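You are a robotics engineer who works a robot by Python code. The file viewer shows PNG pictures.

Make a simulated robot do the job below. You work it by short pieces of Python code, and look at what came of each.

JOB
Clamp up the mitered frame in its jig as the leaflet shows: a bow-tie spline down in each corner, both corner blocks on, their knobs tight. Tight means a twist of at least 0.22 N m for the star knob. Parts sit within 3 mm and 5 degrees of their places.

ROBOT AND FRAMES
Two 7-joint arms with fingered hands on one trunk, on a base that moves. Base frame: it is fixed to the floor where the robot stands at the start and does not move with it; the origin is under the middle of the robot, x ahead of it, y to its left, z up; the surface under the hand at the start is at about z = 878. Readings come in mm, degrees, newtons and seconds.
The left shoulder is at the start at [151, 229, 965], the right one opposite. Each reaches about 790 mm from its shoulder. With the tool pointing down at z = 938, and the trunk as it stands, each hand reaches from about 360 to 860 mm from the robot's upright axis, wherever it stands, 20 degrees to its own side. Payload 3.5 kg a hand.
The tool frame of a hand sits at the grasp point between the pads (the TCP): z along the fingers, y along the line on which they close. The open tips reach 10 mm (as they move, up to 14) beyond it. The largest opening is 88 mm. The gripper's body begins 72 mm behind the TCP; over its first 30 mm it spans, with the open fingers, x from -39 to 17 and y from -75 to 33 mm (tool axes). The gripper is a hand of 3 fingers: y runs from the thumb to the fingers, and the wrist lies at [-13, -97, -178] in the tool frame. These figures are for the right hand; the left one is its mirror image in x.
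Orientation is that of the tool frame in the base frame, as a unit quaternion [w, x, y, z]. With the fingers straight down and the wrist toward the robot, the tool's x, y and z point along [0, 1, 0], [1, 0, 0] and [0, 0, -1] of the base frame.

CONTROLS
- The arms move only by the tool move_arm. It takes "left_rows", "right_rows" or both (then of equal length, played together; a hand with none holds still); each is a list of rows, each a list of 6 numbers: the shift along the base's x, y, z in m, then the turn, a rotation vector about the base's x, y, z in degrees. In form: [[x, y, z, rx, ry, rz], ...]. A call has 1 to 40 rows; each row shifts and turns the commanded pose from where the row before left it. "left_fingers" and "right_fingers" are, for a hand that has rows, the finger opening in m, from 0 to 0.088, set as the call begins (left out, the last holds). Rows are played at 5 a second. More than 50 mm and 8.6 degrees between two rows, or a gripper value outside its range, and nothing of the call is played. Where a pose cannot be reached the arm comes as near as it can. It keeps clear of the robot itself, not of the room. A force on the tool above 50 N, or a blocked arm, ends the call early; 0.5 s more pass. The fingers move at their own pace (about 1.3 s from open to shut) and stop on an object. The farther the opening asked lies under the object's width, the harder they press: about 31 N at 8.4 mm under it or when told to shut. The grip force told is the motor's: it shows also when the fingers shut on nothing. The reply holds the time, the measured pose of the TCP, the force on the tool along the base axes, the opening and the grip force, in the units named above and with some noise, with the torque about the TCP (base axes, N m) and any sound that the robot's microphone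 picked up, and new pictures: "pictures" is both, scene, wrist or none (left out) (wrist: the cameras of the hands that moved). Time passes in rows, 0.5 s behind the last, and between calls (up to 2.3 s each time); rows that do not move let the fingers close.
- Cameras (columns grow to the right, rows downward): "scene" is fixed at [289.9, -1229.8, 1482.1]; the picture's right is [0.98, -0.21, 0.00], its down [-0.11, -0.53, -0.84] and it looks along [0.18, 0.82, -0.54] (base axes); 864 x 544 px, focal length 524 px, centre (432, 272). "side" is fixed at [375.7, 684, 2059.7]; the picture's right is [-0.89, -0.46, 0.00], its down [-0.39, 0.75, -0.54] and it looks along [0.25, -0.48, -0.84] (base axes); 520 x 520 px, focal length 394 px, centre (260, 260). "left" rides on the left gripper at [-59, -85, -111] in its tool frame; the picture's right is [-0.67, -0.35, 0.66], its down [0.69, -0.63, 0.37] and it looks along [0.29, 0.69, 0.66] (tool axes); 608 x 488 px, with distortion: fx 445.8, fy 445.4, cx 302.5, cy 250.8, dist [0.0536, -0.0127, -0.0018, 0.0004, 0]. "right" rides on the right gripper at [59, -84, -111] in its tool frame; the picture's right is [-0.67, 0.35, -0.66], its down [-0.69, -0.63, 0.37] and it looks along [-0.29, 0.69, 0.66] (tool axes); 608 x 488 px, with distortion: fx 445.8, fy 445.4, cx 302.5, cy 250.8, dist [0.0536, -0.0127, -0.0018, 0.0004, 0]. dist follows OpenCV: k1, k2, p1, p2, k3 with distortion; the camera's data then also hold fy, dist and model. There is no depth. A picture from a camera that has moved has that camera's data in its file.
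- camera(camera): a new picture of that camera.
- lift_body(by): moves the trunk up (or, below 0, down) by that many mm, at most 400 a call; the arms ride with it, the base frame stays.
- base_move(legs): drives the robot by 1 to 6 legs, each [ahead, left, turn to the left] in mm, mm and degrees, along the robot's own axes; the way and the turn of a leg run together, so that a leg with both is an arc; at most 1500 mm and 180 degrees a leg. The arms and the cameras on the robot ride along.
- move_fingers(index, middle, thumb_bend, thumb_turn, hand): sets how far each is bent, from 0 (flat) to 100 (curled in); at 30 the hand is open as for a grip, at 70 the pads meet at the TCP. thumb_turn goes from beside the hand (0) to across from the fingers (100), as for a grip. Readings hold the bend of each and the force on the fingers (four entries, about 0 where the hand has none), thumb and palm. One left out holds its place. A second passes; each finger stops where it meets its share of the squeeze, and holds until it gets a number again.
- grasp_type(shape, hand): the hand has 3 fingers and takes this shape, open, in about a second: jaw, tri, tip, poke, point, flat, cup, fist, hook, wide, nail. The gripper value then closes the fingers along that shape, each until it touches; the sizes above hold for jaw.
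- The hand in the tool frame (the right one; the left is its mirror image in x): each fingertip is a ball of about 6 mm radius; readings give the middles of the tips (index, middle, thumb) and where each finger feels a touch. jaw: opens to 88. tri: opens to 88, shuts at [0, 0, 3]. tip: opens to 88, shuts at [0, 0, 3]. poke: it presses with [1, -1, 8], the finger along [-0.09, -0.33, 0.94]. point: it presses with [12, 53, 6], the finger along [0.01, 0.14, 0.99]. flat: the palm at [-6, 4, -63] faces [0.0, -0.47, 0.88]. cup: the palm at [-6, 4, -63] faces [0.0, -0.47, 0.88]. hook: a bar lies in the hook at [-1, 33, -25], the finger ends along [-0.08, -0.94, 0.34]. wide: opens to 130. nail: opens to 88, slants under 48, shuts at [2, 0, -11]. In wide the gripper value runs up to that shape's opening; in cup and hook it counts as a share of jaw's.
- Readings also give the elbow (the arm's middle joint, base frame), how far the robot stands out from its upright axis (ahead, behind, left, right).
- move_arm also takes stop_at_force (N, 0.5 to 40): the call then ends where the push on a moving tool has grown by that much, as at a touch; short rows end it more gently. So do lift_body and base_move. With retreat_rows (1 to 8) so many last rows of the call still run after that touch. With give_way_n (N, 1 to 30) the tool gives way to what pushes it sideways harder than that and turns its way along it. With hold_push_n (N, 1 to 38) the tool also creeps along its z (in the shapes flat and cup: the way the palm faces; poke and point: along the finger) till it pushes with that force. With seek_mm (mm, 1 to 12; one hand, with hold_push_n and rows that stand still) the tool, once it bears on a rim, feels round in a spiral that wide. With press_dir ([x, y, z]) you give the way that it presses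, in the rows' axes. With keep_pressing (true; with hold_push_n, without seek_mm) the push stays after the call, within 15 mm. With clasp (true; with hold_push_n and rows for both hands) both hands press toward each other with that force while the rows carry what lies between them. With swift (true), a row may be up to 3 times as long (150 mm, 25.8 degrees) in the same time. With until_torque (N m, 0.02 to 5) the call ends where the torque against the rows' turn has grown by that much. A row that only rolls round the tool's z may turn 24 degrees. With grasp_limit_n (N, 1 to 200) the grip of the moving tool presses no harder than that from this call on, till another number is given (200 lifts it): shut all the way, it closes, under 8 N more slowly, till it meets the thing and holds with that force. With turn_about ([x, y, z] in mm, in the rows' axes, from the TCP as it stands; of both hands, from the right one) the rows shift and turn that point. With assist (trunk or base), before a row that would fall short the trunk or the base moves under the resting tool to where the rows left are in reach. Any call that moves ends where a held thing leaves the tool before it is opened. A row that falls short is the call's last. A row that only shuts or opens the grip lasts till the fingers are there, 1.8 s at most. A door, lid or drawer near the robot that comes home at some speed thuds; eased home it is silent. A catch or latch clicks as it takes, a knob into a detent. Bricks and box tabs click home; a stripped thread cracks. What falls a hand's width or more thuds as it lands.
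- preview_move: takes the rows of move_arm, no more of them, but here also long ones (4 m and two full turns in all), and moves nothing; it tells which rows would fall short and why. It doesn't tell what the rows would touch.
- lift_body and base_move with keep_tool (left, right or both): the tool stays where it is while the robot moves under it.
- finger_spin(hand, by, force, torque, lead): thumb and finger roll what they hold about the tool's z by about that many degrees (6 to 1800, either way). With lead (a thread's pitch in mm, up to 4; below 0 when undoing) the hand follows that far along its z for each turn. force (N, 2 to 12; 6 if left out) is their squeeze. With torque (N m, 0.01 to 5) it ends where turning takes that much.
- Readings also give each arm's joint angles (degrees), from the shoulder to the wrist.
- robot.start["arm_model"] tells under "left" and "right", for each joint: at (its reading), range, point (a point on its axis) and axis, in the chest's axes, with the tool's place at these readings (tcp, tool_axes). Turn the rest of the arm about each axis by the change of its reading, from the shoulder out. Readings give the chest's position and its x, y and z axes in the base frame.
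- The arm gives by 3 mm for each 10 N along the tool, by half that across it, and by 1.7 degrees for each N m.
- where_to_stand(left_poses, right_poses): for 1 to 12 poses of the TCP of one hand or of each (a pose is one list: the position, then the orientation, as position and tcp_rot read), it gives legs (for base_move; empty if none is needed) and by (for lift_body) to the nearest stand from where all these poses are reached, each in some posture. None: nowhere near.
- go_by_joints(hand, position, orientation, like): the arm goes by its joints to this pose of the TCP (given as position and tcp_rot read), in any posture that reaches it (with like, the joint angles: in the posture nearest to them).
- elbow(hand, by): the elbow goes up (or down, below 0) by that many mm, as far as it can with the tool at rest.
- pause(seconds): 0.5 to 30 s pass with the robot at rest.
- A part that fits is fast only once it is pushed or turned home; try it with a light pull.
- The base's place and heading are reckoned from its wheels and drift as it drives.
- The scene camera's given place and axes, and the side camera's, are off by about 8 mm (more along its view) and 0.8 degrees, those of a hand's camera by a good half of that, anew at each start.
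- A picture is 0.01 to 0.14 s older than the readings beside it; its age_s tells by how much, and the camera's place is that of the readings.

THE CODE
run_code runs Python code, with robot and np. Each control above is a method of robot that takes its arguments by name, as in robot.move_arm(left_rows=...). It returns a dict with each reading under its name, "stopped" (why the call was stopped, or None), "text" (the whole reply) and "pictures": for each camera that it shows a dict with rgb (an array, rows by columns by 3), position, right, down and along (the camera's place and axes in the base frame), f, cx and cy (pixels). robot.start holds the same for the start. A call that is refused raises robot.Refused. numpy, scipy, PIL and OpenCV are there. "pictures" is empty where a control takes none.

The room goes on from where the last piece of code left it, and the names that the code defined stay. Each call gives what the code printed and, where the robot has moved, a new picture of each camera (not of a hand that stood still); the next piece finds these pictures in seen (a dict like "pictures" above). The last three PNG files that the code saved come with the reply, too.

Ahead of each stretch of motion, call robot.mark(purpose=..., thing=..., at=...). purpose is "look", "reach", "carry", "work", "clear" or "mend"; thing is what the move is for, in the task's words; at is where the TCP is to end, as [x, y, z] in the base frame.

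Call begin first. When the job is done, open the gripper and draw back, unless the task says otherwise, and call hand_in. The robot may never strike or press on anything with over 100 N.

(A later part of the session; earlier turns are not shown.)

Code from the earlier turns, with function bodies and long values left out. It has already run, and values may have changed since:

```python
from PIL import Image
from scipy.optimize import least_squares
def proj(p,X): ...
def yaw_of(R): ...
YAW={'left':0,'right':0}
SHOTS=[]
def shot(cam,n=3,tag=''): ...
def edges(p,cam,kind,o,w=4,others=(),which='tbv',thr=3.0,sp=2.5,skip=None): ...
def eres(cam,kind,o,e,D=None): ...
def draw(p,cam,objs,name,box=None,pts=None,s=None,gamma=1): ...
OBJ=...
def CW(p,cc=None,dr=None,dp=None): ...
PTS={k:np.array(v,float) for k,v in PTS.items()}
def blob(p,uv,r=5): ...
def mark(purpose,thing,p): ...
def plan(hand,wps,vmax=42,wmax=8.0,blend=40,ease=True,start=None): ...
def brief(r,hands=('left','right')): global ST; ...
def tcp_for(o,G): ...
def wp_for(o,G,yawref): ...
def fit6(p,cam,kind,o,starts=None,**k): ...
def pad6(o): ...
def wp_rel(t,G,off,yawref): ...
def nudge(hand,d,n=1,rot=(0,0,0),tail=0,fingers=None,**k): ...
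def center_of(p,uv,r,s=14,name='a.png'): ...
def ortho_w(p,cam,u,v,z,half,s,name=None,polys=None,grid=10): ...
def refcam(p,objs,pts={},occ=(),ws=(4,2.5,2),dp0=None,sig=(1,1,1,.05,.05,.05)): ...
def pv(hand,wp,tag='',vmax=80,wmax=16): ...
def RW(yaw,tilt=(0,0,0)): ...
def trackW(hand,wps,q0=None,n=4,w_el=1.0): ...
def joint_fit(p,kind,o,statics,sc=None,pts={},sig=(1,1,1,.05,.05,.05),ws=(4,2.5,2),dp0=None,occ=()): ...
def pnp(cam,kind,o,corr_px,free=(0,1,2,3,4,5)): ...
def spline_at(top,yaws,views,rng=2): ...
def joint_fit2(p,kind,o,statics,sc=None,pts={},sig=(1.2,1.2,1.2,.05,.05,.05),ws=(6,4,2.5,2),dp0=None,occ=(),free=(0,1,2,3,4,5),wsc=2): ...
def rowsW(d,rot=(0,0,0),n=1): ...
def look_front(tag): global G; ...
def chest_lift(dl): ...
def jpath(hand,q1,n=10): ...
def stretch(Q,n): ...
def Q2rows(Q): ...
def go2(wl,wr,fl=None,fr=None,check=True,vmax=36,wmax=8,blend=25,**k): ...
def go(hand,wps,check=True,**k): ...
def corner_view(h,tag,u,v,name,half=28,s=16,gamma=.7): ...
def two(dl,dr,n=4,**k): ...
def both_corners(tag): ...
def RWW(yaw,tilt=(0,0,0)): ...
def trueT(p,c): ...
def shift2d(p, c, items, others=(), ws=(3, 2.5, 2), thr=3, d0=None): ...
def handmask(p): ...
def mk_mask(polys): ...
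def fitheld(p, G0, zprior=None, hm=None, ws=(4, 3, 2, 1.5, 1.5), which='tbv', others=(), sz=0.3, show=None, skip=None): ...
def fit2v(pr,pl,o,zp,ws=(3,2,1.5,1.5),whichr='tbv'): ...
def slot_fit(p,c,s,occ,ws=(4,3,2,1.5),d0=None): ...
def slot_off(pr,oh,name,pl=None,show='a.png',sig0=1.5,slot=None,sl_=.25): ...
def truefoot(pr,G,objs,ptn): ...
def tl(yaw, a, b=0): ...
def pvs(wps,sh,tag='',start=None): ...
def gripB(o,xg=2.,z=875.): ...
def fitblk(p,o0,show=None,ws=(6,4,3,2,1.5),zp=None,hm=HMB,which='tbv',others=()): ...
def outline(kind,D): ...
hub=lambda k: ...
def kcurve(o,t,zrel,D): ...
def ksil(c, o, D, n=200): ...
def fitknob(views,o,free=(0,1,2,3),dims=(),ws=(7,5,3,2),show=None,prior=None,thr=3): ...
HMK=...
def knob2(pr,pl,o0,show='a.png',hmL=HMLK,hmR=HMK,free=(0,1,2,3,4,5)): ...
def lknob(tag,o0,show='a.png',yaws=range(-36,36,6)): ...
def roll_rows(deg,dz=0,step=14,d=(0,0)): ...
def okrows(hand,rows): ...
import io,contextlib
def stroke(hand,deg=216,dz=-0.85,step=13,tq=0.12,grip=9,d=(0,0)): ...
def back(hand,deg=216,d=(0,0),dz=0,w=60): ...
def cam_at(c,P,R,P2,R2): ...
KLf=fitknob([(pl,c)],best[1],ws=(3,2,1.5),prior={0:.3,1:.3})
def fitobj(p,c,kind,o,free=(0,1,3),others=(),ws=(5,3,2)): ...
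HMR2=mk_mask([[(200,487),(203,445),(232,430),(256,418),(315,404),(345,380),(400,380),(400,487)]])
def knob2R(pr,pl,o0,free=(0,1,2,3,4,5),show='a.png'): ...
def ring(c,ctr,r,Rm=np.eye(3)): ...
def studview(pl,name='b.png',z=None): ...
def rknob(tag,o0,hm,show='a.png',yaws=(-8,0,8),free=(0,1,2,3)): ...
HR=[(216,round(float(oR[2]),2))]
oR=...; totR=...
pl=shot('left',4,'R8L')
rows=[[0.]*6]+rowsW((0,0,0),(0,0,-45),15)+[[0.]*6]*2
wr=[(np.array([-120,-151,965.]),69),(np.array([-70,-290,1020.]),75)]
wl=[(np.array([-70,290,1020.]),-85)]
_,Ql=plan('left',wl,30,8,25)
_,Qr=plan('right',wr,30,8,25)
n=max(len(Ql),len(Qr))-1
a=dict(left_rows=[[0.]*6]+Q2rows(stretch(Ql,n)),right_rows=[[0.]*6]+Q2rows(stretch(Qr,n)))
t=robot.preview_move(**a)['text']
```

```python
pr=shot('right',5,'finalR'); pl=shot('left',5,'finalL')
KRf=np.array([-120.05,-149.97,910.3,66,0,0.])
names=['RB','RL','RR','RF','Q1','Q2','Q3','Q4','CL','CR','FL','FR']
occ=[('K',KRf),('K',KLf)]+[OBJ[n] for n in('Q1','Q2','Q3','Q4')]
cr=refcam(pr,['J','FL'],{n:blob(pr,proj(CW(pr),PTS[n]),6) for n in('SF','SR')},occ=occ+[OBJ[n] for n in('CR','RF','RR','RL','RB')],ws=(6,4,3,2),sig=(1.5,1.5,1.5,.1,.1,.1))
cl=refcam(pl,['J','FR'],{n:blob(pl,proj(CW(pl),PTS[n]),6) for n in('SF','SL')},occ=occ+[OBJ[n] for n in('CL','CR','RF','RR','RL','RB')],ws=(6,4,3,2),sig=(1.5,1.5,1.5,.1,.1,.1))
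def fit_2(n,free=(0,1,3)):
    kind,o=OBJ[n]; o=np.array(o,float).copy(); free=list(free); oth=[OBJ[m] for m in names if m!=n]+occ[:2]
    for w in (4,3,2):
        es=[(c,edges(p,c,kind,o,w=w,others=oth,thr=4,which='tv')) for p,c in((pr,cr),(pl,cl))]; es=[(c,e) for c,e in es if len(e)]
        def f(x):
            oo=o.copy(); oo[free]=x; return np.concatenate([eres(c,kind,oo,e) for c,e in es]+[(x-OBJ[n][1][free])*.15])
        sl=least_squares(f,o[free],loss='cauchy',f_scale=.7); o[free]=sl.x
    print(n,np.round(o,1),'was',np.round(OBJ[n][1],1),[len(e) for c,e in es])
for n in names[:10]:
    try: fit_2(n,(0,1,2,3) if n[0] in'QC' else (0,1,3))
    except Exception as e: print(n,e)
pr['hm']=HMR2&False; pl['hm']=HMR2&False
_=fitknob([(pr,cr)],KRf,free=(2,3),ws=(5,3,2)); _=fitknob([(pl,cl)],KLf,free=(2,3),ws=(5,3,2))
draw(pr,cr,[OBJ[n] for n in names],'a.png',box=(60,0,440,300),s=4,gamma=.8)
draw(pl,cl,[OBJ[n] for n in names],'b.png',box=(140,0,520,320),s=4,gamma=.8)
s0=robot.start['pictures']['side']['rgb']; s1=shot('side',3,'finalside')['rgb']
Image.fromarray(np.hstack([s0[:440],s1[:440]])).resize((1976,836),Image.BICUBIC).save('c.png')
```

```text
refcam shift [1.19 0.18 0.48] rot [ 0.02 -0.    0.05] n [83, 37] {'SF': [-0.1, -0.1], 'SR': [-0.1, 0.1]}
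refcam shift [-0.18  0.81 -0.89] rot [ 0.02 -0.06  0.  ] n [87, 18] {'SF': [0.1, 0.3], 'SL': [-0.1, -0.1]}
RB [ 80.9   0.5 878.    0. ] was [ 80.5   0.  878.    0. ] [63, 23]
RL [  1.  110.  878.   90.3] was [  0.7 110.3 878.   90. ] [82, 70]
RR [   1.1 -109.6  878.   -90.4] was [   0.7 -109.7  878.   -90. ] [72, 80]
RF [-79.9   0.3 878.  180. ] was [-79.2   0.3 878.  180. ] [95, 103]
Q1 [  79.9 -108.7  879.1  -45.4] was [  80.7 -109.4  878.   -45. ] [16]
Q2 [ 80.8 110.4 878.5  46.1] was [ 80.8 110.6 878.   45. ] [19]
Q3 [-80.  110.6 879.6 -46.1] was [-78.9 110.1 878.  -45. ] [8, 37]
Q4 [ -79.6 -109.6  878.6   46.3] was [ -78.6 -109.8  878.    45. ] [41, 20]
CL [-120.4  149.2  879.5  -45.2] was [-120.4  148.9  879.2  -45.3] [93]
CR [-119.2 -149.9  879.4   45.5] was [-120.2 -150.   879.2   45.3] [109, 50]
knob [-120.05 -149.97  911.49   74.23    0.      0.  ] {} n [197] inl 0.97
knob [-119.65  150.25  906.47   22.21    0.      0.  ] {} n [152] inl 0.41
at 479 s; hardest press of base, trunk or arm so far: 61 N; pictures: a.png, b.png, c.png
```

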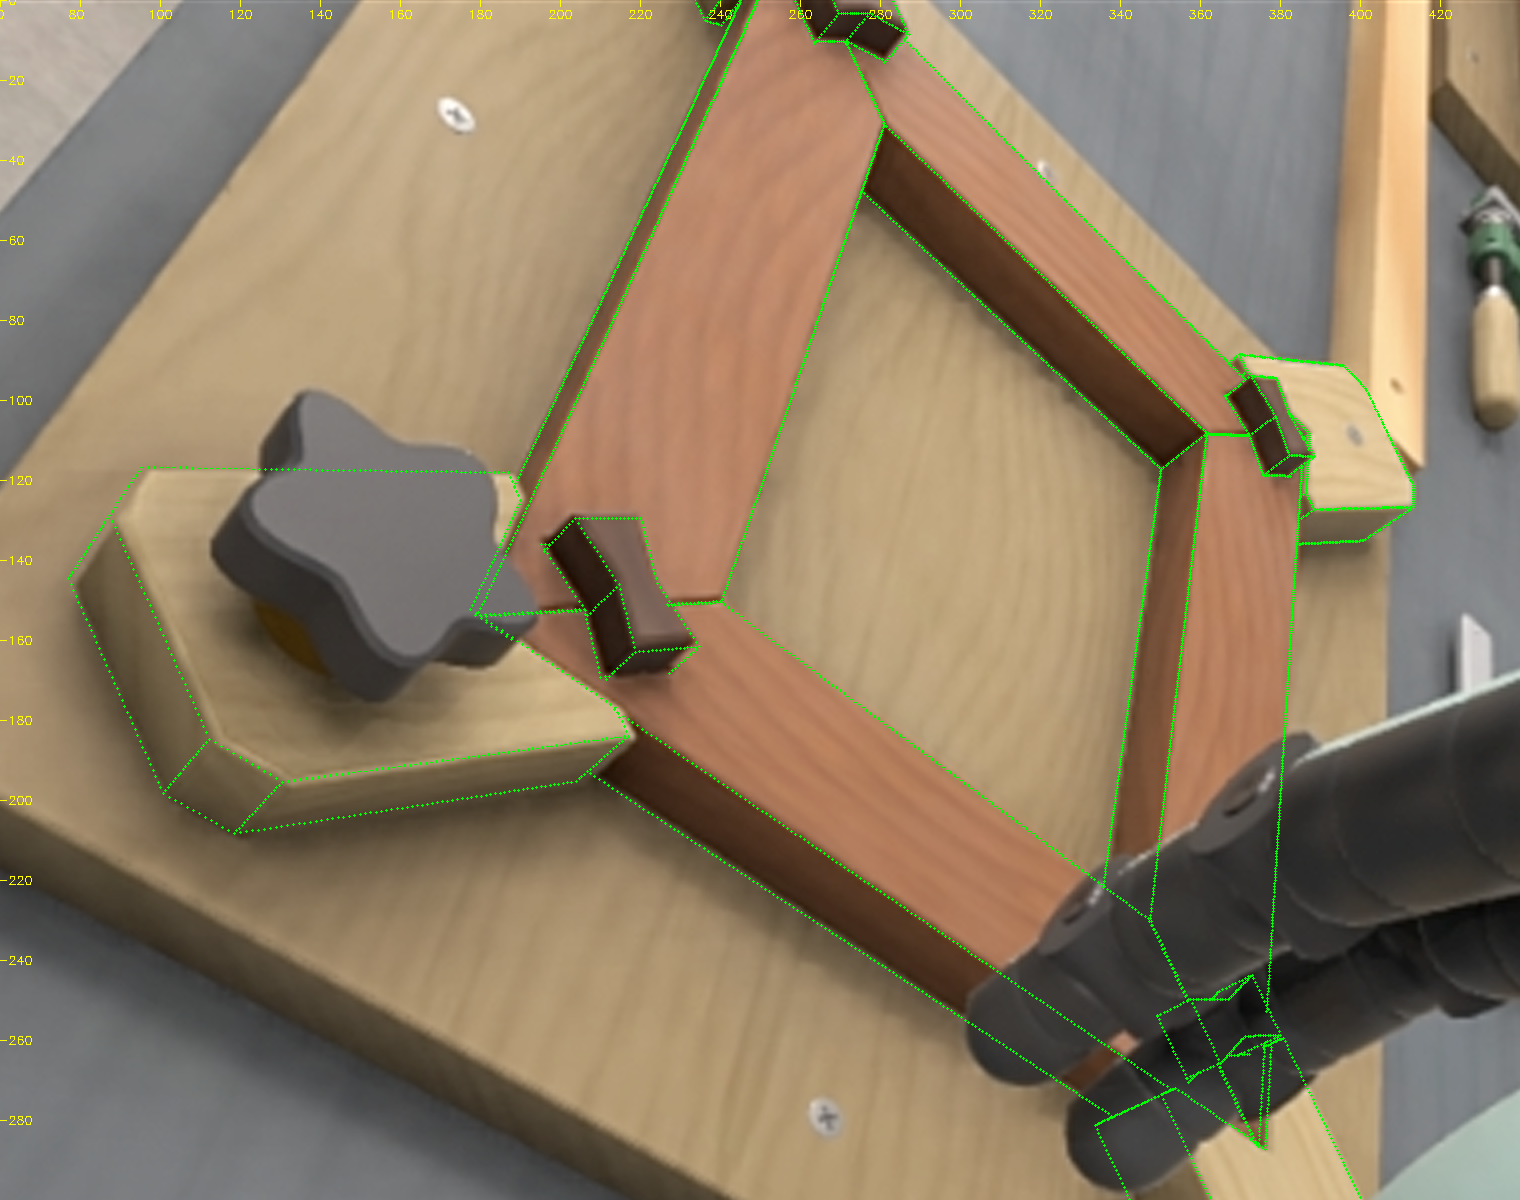

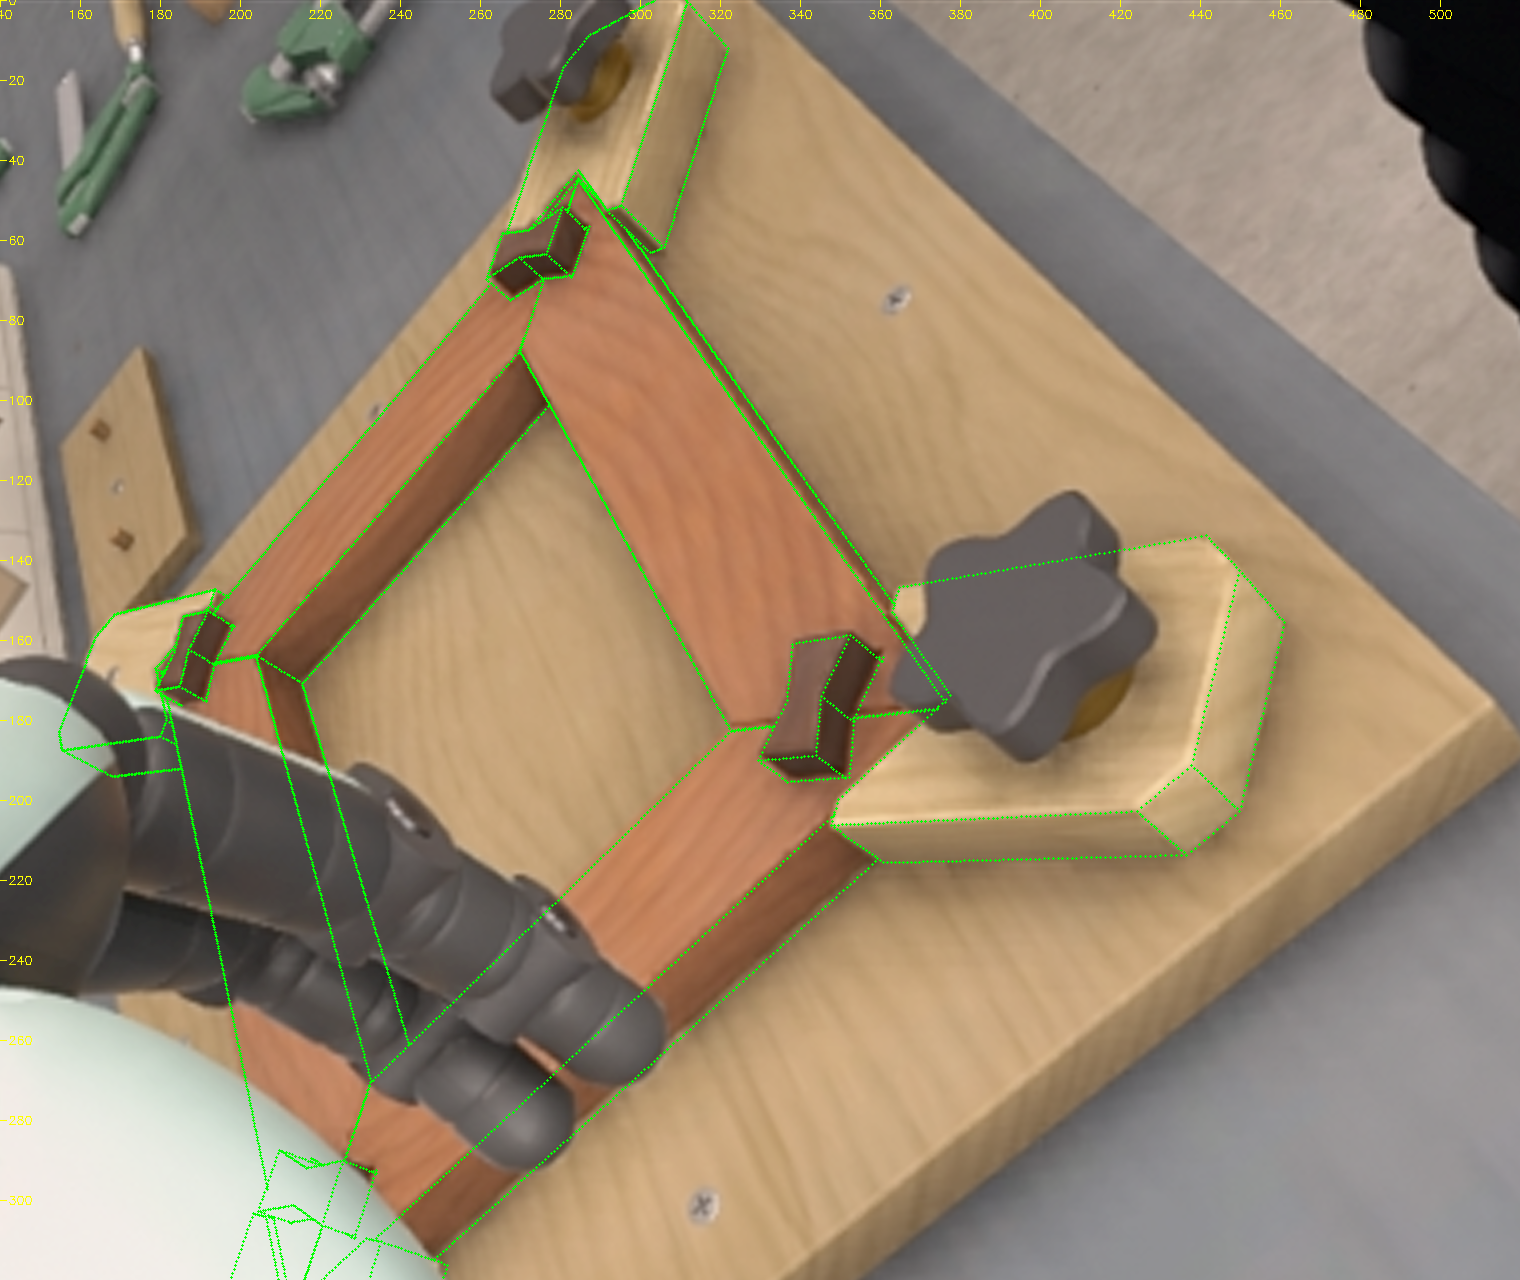

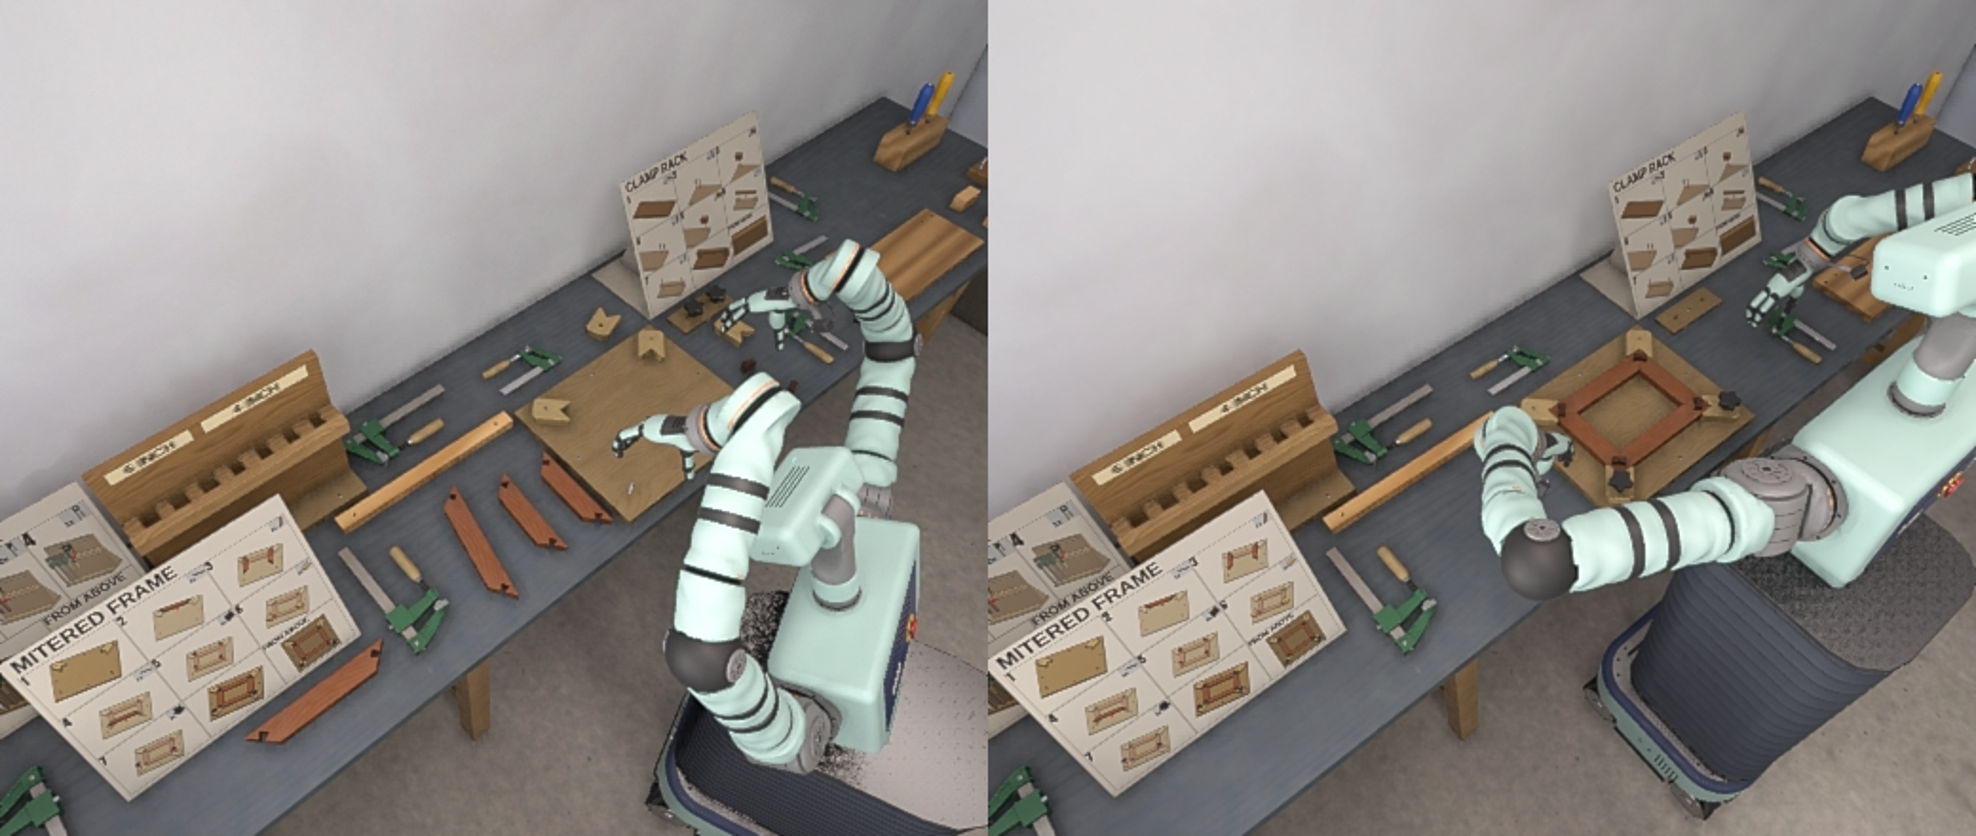

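```python
def bestk(p,c,o0):
    res=[]
    for dy in range(0,72,6):
        with contextlib.redirect_stdout(io.StringIO()) as f: oo=fitknob([(p,c)],o0+[0,0,0,dy,0,0],free=(0,1,3),ws=(5,3,2),prior={0:1,1:1})
        res.append((float(f.getvalue().split('inl')[1]),round(oo[3]%72,1),np.round(oo[:3],1).tolist()))
    res.sort(reverse=True); print(res[:3]); return np.r_[res[0][2],res[0][1],0,0]
k0=np.array([-119.8,149.8,910.3,0,0,0.])
k1=bestk(pl,cl,k0); fitknob([(pl,cl)],k1,ws=(3,2),prior={0:.3,1:.3},show='a.png')
pt=[s for s in SHOTS if s['tag']=='Ltight'][-1]; pt['hm']=HMK[:,::-1].copy()
k2=bestk(pt,CW(pt),k0+[0,0,1,0,0,0]); fitknob([(pt,CW(pt))],k2,ws=(3,2),show='b.png')
```

```text
[(0.96, np.float64(60.2), [-119.7, 148.5, 910.3]), (0.96, np.float64(60.1), [-119.7, 148.5, 910.3]), (0.96, np.float64(60.1), [-119.7, 148.5, 910.3])]
knob [-119.79  149.14  910.96   60.11    0.      0.  ] {} n [193] inl 0.97
[(0.89, np.float64(59.7), [-119.4, 148.3, 911.3]), (0.84, np.float64(59.6), [-119.4, 148.3, 911.3]), (0.83, np.float64(59.6), [-119.4, 148.3, 911.3])]
knob [-119.61  148.44  911.03   59.5     0.      0.  ] {} n [98] inl 0.78
at 479 s; hardest press of base, trunk or arm so far: 61 N; pictures: a.png, b.png
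```

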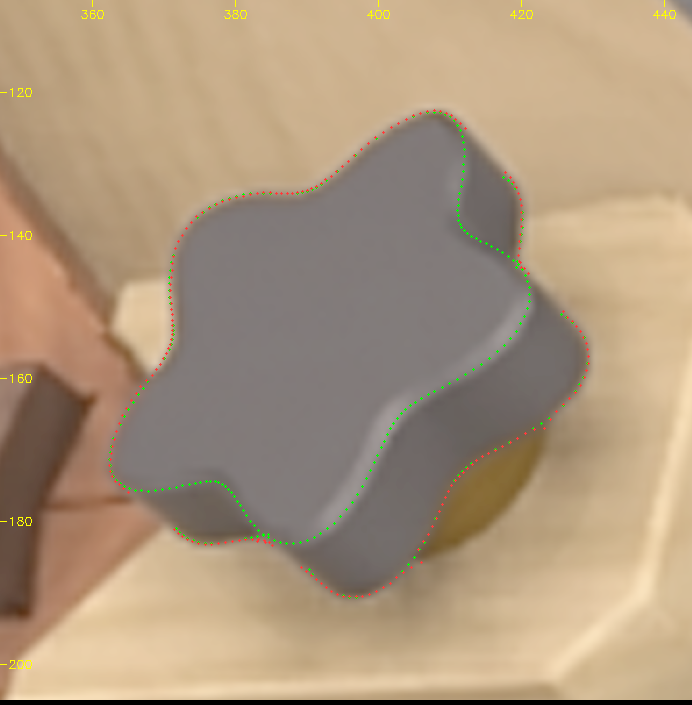

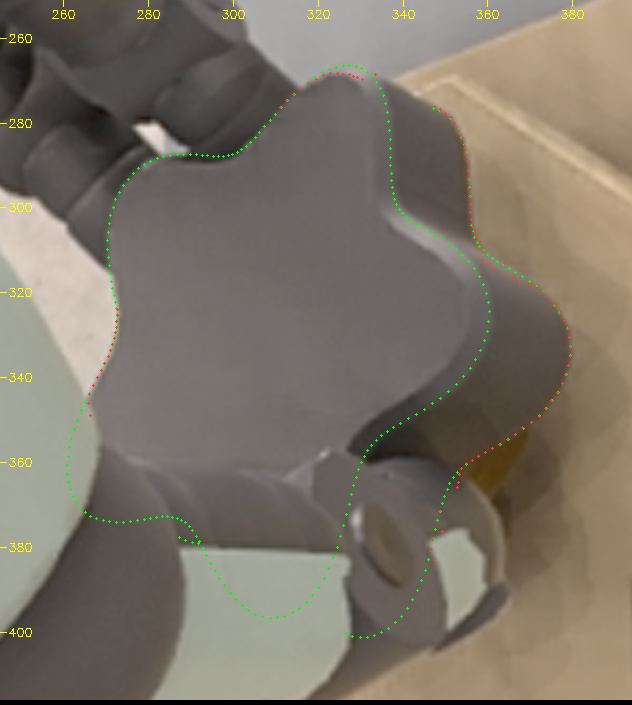

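Request:
hand_in()

```text
Handed in.
```

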